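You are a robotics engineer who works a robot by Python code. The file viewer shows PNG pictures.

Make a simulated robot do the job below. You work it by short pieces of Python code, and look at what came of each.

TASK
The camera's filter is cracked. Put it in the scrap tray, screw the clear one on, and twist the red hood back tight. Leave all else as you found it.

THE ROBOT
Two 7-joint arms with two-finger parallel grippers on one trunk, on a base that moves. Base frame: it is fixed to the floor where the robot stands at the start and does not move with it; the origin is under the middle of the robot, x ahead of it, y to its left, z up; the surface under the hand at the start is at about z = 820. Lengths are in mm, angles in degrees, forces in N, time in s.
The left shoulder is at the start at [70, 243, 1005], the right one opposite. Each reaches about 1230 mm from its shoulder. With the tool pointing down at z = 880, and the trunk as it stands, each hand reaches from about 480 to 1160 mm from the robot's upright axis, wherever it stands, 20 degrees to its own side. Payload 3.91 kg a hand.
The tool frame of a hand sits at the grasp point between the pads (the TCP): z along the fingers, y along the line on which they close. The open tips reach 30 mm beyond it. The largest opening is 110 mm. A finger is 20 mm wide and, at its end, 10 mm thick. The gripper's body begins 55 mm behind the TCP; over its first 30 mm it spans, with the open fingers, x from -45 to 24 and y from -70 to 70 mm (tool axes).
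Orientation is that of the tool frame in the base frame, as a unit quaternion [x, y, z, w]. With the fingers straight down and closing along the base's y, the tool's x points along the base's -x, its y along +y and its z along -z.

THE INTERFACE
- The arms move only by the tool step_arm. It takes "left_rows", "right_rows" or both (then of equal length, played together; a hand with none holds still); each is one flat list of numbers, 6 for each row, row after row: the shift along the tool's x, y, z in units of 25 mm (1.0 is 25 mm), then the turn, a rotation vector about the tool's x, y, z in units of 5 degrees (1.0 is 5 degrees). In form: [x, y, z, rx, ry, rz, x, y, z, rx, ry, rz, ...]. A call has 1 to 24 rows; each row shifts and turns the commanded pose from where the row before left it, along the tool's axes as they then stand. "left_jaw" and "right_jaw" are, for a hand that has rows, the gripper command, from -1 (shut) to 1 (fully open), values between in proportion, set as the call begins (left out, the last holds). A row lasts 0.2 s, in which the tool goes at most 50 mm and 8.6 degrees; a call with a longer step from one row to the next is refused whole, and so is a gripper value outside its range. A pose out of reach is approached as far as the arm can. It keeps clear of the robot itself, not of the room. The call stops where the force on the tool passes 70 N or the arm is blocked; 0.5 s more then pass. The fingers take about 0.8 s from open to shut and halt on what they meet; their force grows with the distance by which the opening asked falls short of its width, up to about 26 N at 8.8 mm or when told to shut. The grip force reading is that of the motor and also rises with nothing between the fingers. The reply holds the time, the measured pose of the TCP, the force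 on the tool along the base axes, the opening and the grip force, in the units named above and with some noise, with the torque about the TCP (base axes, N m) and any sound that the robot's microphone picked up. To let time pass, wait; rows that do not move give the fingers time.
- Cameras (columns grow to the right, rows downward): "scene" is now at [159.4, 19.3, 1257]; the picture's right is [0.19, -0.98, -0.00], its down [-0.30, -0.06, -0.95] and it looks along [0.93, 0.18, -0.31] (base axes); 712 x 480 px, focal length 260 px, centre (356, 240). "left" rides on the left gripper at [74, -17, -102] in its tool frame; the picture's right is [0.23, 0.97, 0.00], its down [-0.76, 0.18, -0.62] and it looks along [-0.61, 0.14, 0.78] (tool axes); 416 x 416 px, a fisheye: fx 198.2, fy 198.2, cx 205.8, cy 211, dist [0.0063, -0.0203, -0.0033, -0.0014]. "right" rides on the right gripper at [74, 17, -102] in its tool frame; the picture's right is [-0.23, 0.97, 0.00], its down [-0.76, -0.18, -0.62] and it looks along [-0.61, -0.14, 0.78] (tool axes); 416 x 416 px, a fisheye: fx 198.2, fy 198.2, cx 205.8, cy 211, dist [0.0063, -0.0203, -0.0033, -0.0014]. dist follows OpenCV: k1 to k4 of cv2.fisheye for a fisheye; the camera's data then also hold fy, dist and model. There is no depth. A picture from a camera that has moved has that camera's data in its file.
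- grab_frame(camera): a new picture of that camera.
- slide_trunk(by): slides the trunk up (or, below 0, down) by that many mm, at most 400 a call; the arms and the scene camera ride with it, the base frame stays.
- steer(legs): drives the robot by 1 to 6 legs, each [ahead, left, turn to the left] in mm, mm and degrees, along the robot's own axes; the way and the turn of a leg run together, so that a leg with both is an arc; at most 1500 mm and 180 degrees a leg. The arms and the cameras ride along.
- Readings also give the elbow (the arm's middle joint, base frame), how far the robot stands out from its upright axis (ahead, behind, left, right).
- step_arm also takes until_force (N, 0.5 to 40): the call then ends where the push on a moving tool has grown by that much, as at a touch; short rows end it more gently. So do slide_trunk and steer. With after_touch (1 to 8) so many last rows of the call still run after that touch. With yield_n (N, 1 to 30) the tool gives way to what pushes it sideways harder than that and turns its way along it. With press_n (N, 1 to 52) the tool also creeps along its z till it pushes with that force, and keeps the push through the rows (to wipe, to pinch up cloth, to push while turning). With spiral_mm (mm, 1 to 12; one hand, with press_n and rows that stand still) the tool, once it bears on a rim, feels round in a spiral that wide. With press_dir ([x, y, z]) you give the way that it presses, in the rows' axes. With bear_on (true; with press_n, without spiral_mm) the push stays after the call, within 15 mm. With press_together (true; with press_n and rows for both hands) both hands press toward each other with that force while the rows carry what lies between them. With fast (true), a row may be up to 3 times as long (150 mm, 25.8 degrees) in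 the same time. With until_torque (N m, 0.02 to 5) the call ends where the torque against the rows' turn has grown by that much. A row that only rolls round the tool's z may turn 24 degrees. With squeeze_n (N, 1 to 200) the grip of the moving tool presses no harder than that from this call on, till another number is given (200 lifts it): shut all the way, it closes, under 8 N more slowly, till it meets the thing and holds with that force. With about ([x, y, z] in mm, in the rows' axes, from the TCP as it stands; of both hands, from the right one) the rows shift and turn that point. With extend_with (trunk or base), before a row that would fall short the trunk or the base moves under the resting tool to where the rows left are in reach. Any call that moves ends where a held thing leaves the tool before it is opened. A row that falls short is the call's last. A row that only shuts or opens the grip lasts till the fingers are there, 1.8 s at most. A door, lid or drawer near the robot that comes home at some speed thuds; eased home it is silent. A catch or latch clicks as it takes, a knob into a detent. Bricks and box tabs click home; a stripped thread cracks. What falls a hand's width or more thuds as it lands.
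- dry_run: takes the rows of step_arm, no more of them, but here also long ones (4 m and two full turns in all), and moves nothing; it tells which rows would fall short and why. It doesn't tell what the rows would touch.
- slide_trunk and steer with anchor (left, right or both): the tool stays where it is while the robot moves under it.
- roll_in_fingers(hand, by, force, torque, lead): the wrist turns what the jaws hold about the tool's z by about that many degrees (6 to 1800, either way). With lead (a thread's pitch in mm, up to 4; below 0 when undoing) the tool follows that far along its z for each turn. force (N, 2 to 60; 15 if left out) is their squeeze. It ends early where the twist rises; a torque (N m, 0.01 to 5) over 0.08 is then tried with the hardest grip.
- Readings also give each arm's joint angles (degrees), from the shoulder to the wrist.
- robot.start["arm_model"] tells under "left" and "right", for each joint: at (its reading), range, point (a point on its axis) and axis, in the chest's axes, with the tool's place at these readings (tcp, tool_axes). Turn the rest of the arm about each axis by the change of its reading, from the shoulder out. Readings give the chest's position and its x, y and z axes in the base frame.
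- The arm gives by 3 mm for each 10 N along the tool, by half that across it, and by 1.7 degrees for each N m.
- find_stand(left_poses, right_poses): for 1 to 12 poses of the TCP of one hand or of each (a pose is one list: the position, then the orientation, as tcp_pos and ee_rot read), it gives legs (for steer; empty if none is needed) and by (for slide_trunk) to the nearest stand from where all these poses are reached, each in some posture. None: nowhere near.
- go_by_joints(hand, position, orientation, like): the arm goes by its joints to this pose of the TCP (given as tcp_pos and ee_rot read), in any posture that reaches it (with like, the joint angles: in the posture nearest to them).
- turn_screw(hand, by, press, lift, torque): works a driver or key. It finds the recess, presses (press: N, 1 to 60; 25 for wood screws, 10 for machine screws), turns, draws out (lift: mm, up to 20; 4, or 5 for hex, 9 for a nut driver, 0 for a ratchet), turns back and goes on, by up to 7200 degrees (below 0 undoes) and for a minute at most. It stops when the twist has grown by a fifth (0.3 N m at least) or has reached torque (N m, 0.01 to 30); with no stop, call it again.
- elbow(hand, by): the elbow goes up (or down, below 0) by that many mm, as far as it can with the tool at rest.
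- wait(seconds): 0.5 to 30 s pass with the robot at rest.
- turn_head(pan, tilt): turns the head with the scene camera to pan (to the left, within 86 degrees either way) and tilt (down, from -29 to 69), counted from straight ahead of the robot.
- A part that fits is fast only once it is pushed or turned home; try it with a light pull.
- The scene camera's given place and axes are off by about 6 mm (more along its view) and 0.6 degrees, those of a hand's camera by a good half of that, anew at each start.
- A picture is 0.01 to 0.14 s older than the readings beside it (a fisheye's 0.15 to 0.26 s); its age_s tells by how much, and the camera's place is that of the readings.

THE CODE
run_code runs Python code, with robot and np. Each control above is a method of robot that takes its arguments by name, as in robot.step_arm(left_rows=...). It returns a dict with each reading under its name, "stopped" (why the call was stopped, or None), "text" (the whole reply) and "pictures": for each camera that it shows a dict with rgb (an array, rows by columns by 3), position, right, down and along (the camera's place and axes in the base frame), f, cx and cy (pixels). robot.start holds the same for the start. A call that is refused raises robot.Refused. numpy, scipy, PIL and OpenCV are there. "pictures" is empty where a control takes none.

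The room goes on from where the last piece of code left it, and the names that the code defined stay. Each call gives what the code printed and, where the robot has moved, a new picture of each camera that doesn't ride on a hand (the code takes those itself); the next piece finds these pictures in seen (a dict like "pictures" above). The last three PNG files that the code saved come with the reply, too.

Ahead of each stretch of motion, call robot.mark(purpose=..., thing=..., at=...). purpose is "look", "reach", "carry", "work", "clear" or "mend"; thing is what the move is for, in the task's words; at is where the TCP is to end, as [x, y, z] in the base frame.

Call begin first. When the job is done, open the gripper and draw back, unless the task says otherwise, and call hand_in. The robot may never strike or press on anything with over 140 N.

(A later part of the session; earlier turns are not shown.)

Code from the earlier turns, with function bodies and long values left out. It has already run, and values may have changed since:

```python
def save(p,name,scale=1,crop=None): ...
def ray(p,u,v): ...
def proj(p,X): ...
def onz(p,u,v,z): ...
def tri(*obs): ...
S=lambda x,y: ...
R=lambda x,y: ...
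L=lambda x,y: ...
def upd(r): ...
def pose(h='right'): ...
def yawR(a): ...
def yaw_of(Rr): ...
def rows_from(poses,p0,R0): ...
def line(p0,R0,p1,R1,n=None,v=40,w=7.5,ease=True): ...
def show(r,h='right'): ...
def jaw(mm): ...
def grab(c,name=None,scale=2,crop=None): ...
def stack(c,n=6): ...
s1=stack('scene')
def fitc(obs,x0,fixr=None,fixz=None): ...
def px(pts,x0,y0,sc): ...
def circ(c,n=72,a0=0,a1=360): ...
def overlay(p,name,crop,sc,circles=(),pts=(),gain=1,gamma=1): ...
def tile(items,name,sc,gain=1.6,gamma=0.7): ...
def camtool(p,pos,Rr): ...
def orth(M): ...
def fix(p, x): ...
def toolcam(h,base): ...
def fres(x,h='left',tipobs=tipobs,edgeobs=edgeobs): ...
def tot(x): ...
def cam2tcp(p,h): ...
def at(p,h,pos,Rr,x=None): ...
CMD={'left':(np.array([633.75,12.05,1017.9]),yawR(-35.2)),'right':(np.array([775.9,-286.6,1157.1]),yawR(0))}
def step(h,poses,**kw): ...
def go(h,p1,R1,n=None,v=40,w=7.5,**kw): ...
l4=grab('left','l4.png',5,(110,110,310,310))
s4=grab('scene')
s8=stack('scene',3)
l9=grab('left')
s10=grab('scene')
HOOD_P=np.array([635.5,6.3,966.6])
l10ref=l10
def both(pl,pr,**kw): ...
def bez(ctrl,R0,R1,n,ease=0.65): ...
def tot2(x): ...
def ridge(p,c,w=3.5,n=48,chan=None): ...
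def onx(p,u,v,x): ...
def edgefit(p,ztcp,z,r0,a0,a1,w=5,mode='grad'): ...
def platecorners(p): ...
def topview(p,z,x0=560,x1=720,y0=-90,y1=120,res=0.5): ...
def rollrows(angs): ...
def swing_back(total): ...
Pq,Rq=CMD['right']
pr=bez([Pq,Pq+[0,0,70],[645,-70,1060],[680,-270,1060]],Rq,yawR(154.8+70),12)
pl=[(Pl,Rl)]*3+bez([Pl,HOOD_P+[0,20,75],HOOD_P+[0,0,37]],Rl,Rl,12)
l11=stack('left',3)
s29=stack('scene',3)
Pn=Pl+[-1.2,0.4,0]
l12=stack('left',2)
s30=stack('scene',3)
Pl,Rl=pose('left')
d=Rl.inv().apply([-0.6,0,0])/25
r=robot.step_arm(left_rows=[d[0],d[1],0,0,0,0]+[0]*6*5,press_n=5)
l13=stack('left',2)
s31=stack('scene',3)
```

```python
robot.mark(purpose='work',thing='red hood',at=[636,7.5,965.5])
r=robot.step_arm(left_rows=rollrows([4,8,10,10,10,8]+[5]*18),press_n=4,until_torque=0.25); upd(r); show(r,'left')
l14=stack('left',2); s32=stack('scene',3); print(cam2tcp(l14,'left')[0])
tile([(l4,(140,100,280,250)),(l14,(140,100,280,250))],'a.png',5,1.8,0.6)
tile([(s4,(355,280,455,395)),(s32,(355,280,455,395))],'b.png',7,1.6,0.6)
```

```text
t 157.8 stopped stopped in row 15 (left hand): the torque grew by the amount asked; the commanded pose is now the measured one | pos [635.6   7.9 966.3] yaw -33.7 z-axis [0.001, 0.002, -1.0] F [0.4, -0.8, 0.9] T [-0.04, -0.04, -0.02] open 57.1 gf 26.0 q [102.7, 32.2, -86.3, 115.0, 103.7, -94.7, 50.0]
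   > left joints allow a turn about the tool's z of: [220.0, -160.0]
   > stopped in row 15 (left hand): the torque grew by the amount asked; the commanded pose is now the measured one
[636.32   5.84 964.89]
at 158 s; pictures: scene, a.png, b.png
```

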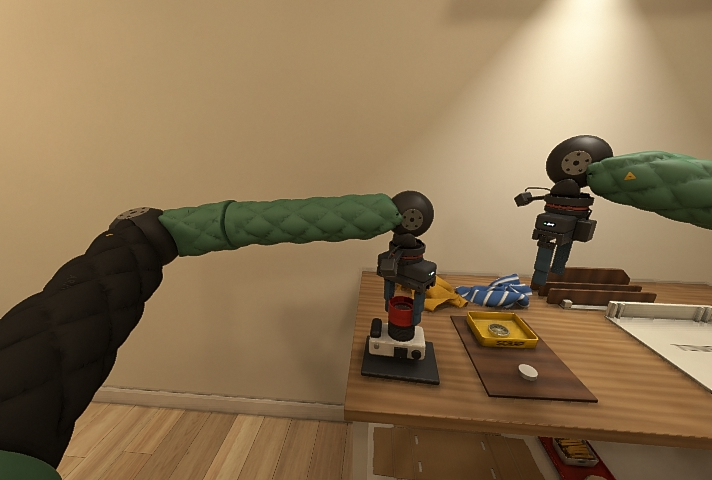

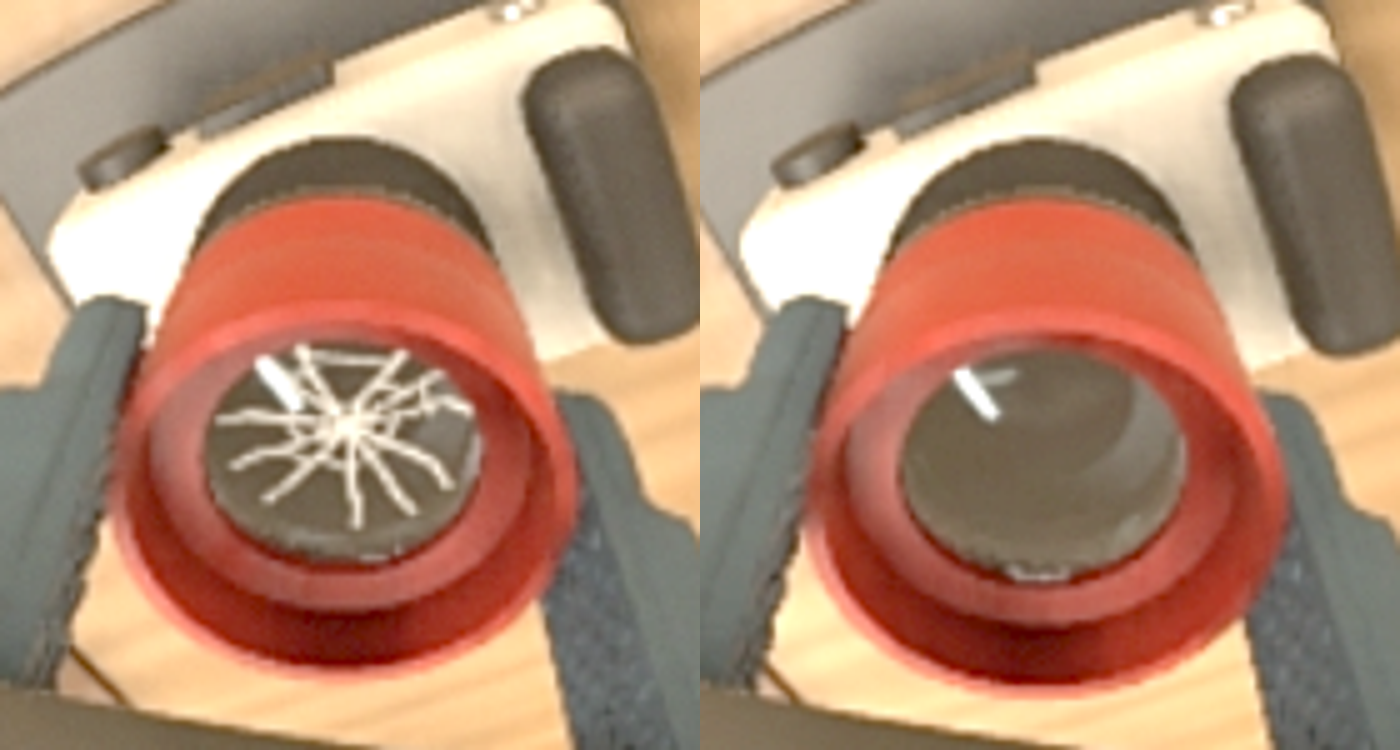

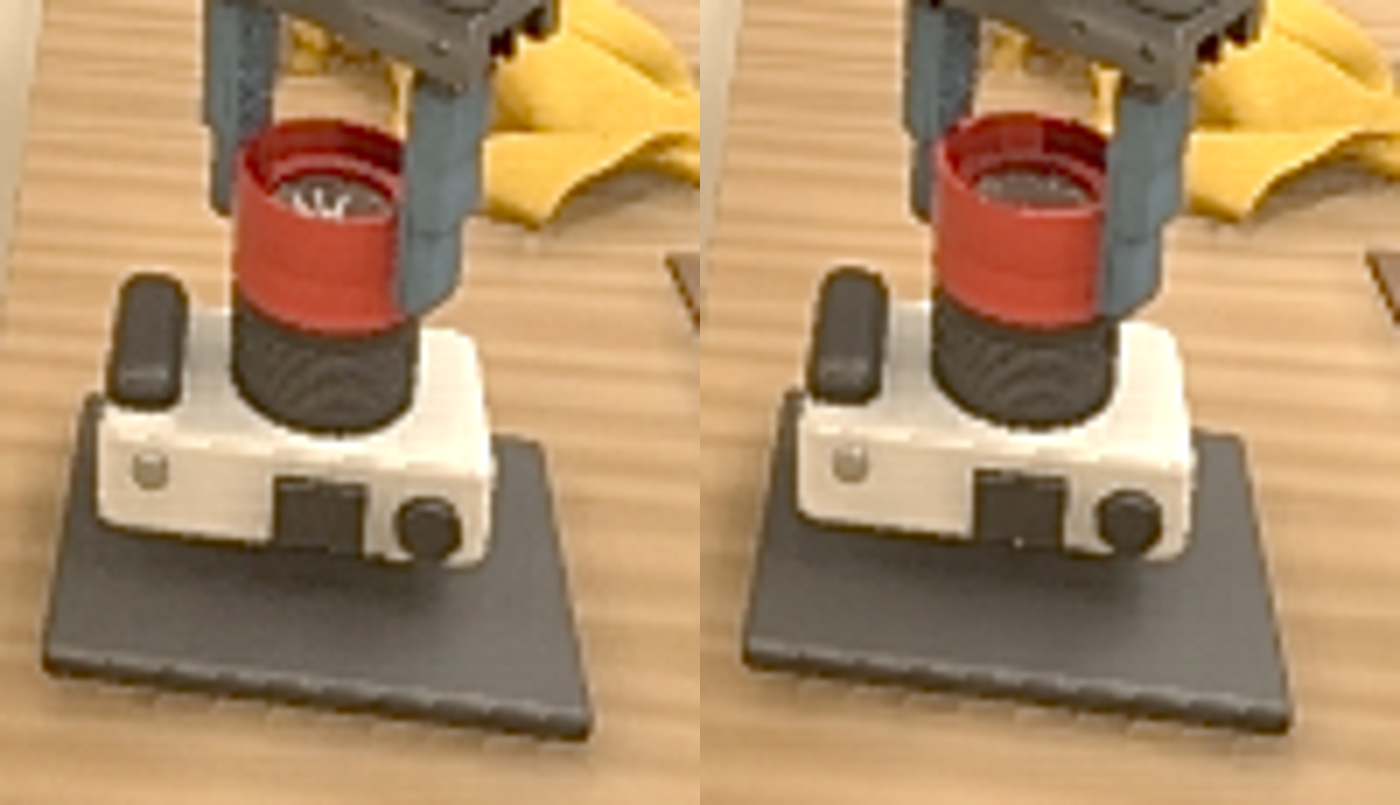

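```python
r=robot.step_arm(left_rows=rollrows([1.0]*14),until_torque=0.6); upd(r); show(r,'left')
l15=stack('left',2); s33=stack('scene',2)
tile([(l14,(100,60,320,250)),(l15,(100,60,320,250))],'a.png',3,1.8,0.6)
```

```text
t 158.7 stopped stopped in row 3 (left hand): the torque grew by the amount asked; the commanded pose is now the measured one | pos [635.6   7.9 966.3] yaw -33.9 z-axis [-0.001, 0.002, -1.0] F [0.3, -1.0, 1.1] T [-0.05, -0.06, 0.05] open 57.1 gf 25.9 q [102.6, 32.2, -86.3, 115.0, 103.6, -94.8, 49.9]
   > left joints allow a turn about the tool's z of: [220.0, -160.0]
   > stopped in row 3 (left hand): the torque grew by the amount asked; the commanded pose is now the measured one
at 159 s; pictures: scene, a.png
```

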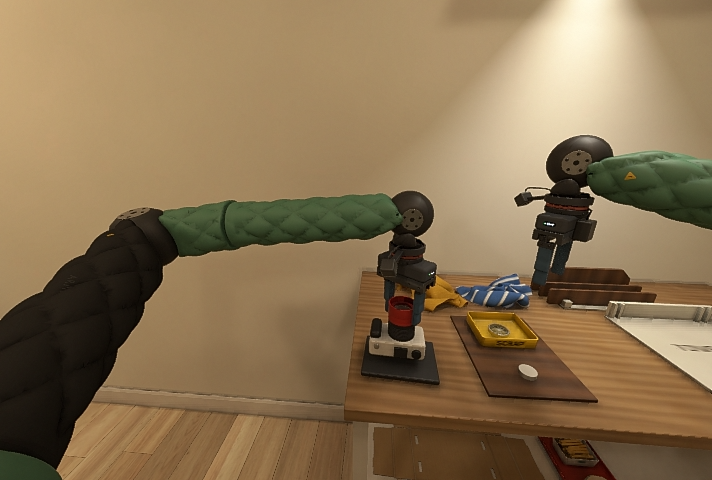

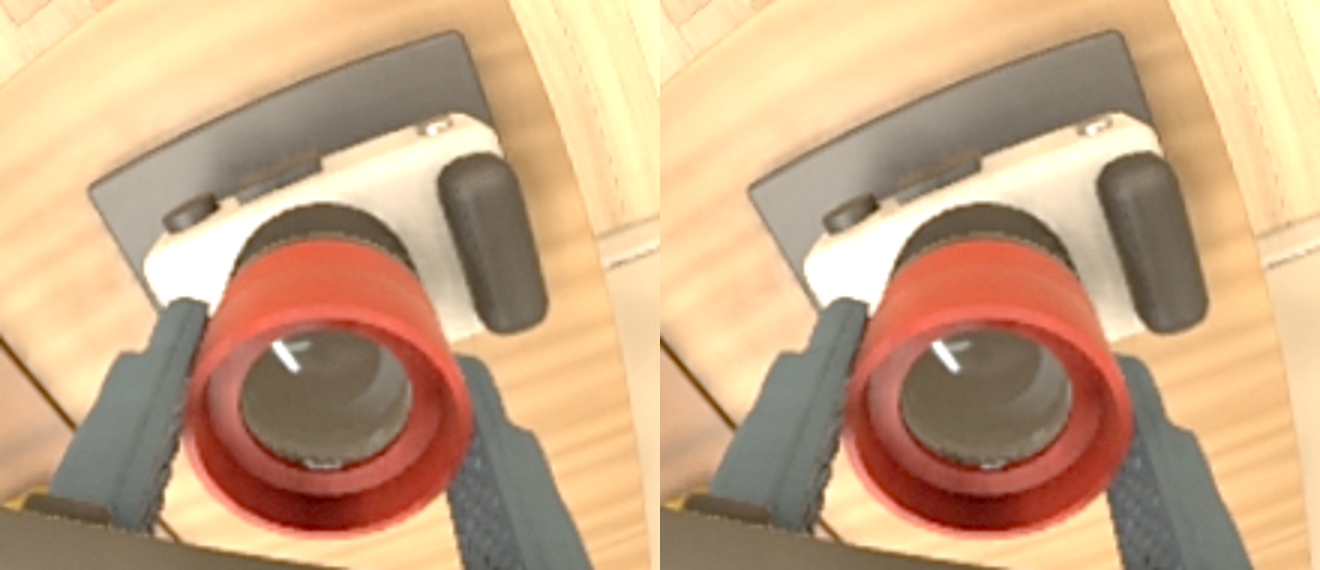

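```python
r=robot.step_arm(left_rows=[0,0,-0.05,0,0,0]*5,until_force=8); upd(r); show(r,'left')
```

```text
t 159.9 stopped stopped in row 4 (left hand): the force on the tool changed by as much as was asked; the commanded pose now lies on the row's line, as far along as the tool got | pos [635.6   7.9 966.3] yaw -33.8 z-axis [0.001, 0.002, -1.0] F [0.0, 0.0, -2.4] T [-0.02, 0.02, 0.06] open 57.1 gf 25.7 q [102.6, 32.2, -86.2, 115.0, 103.6, -94.9, 49.9]
   > left joints allow a turn about the tool's z of: [220.0, -160.0]
   > stopped in row 4 (left hand): the force on the tool changed by as much as was asked; the commanded pose now lies on the row's line, as far along as the tool got
at 160 s; pictures: scene
```

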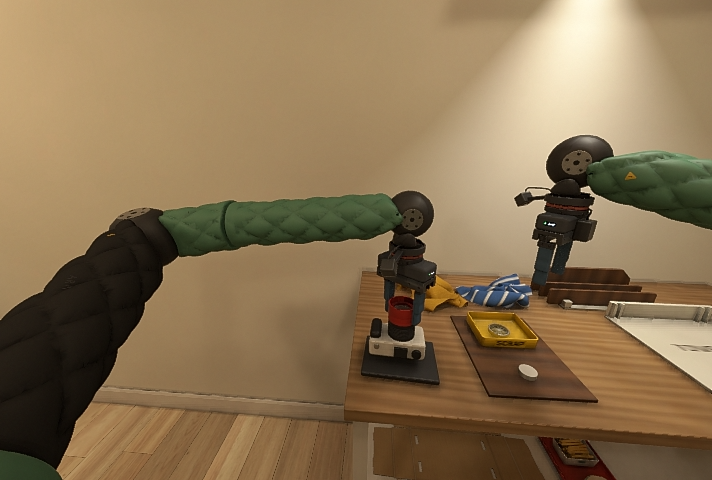

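```python
Pl,Rl=pose('left'); CMD['left']=(Pl,Rl)
robot.mark(purpose='clear',thing='red hood',at=[670,200,1090])
ps=[(Pl,Rl),(Pl,Rl),(Pl+[0,0,6],Rl),(Pl+[0,0,20],Rl)]+bez([Pl+[0,0,20],Pl+[0,0,110],[670,200,1090]],Rl,yawR(-25),8,ease=0.4)
step('left',ps,left_jaw=1)
s34=stack('scene',4); l16=stack('left',2)
tile([(s1,(345,265,615,415))],'a.png',5,1.2,0.85)
tile([(s34,(345,265,615,415))],'b.png',5,1.2,0.85)
save(l16,'c.png',2.5)
```

```text
t 164.0 stopped None | pos [ 666.8  197.8 1089.6] yaw -25.1 z-axis [0.003, -0.003, -1.0] F [-1.1, -0.4, 0.6] T [0.0, 0.04, 0.03] open 110.1 gf 0.0 q [112.4, 48.5, -85.7, 110.8, 111.3, -103.5, 40.4]
   > left joints allow a turn about the tool's z of: [210.0, -140.0]
at 164 s; pictures: scene, a.png, b.png, c.png
```

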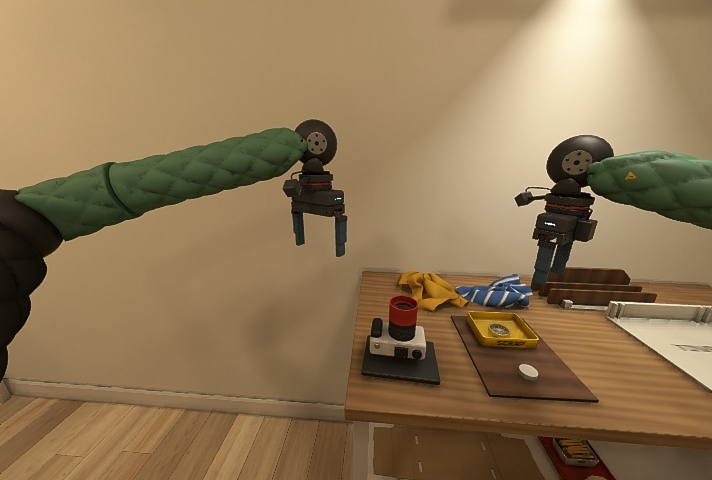

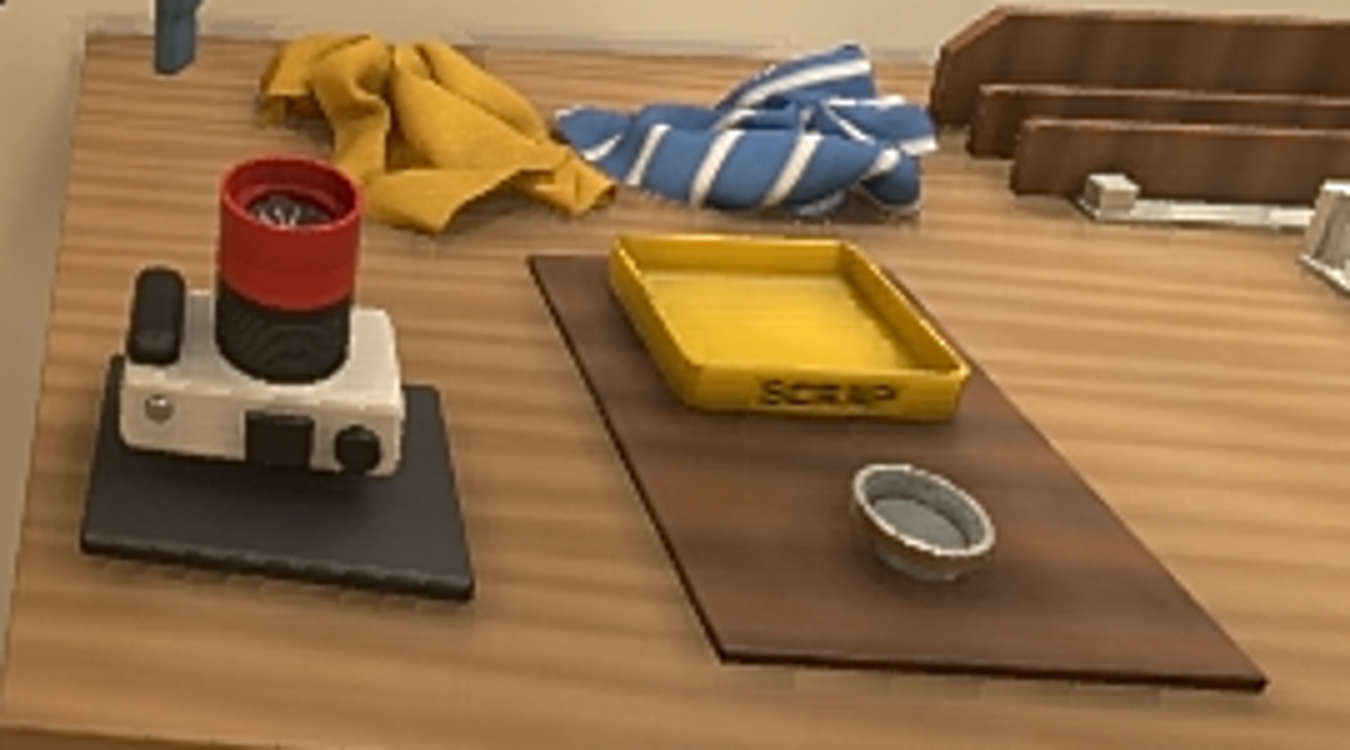

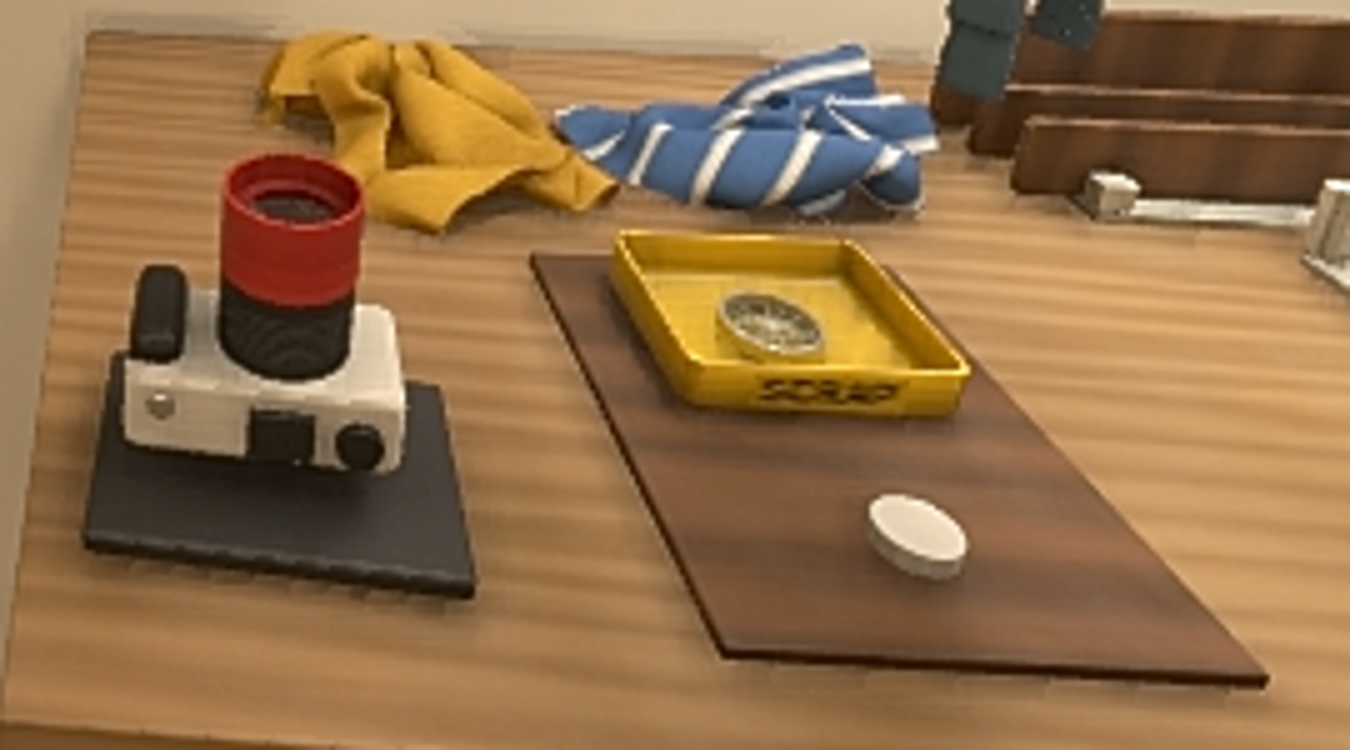

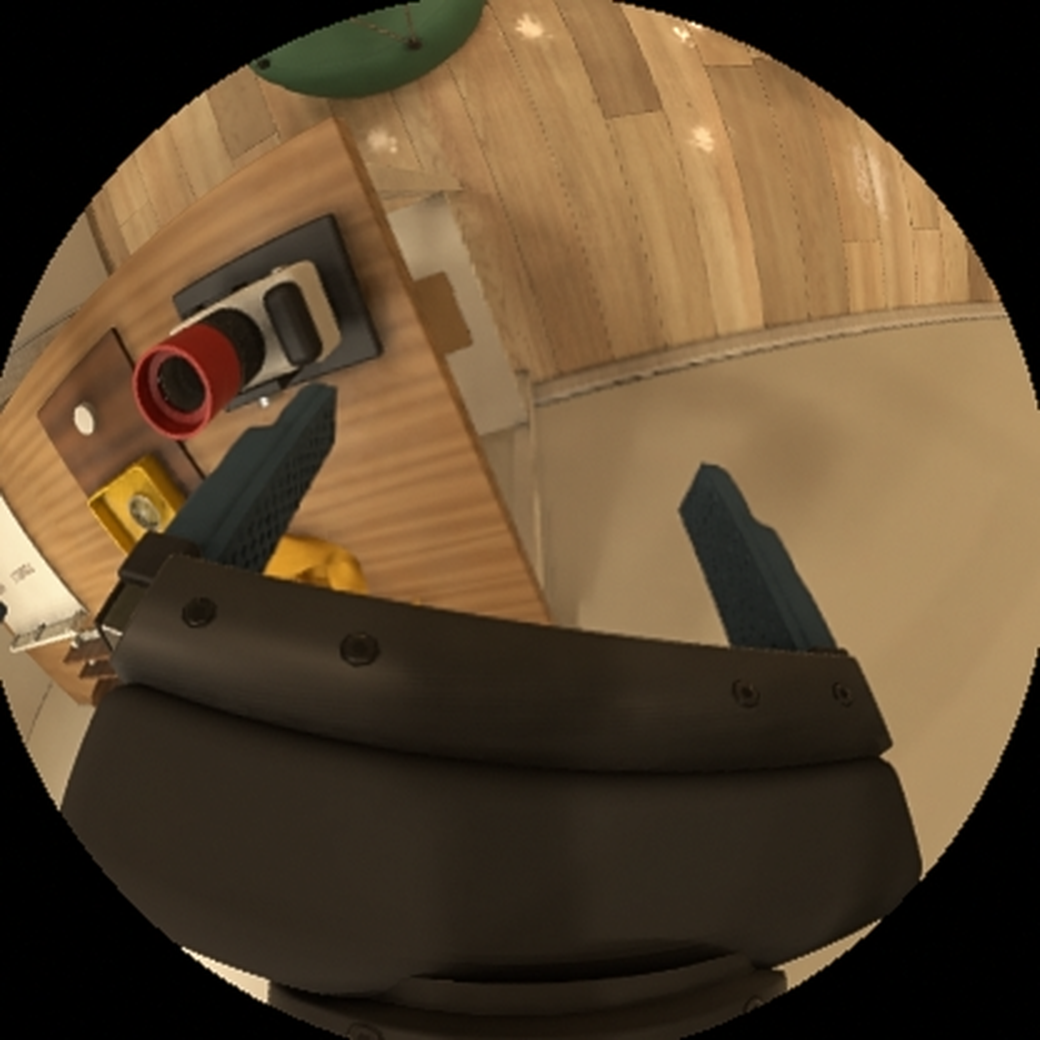

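Request:
hand_in()

```text
Handed in.
```

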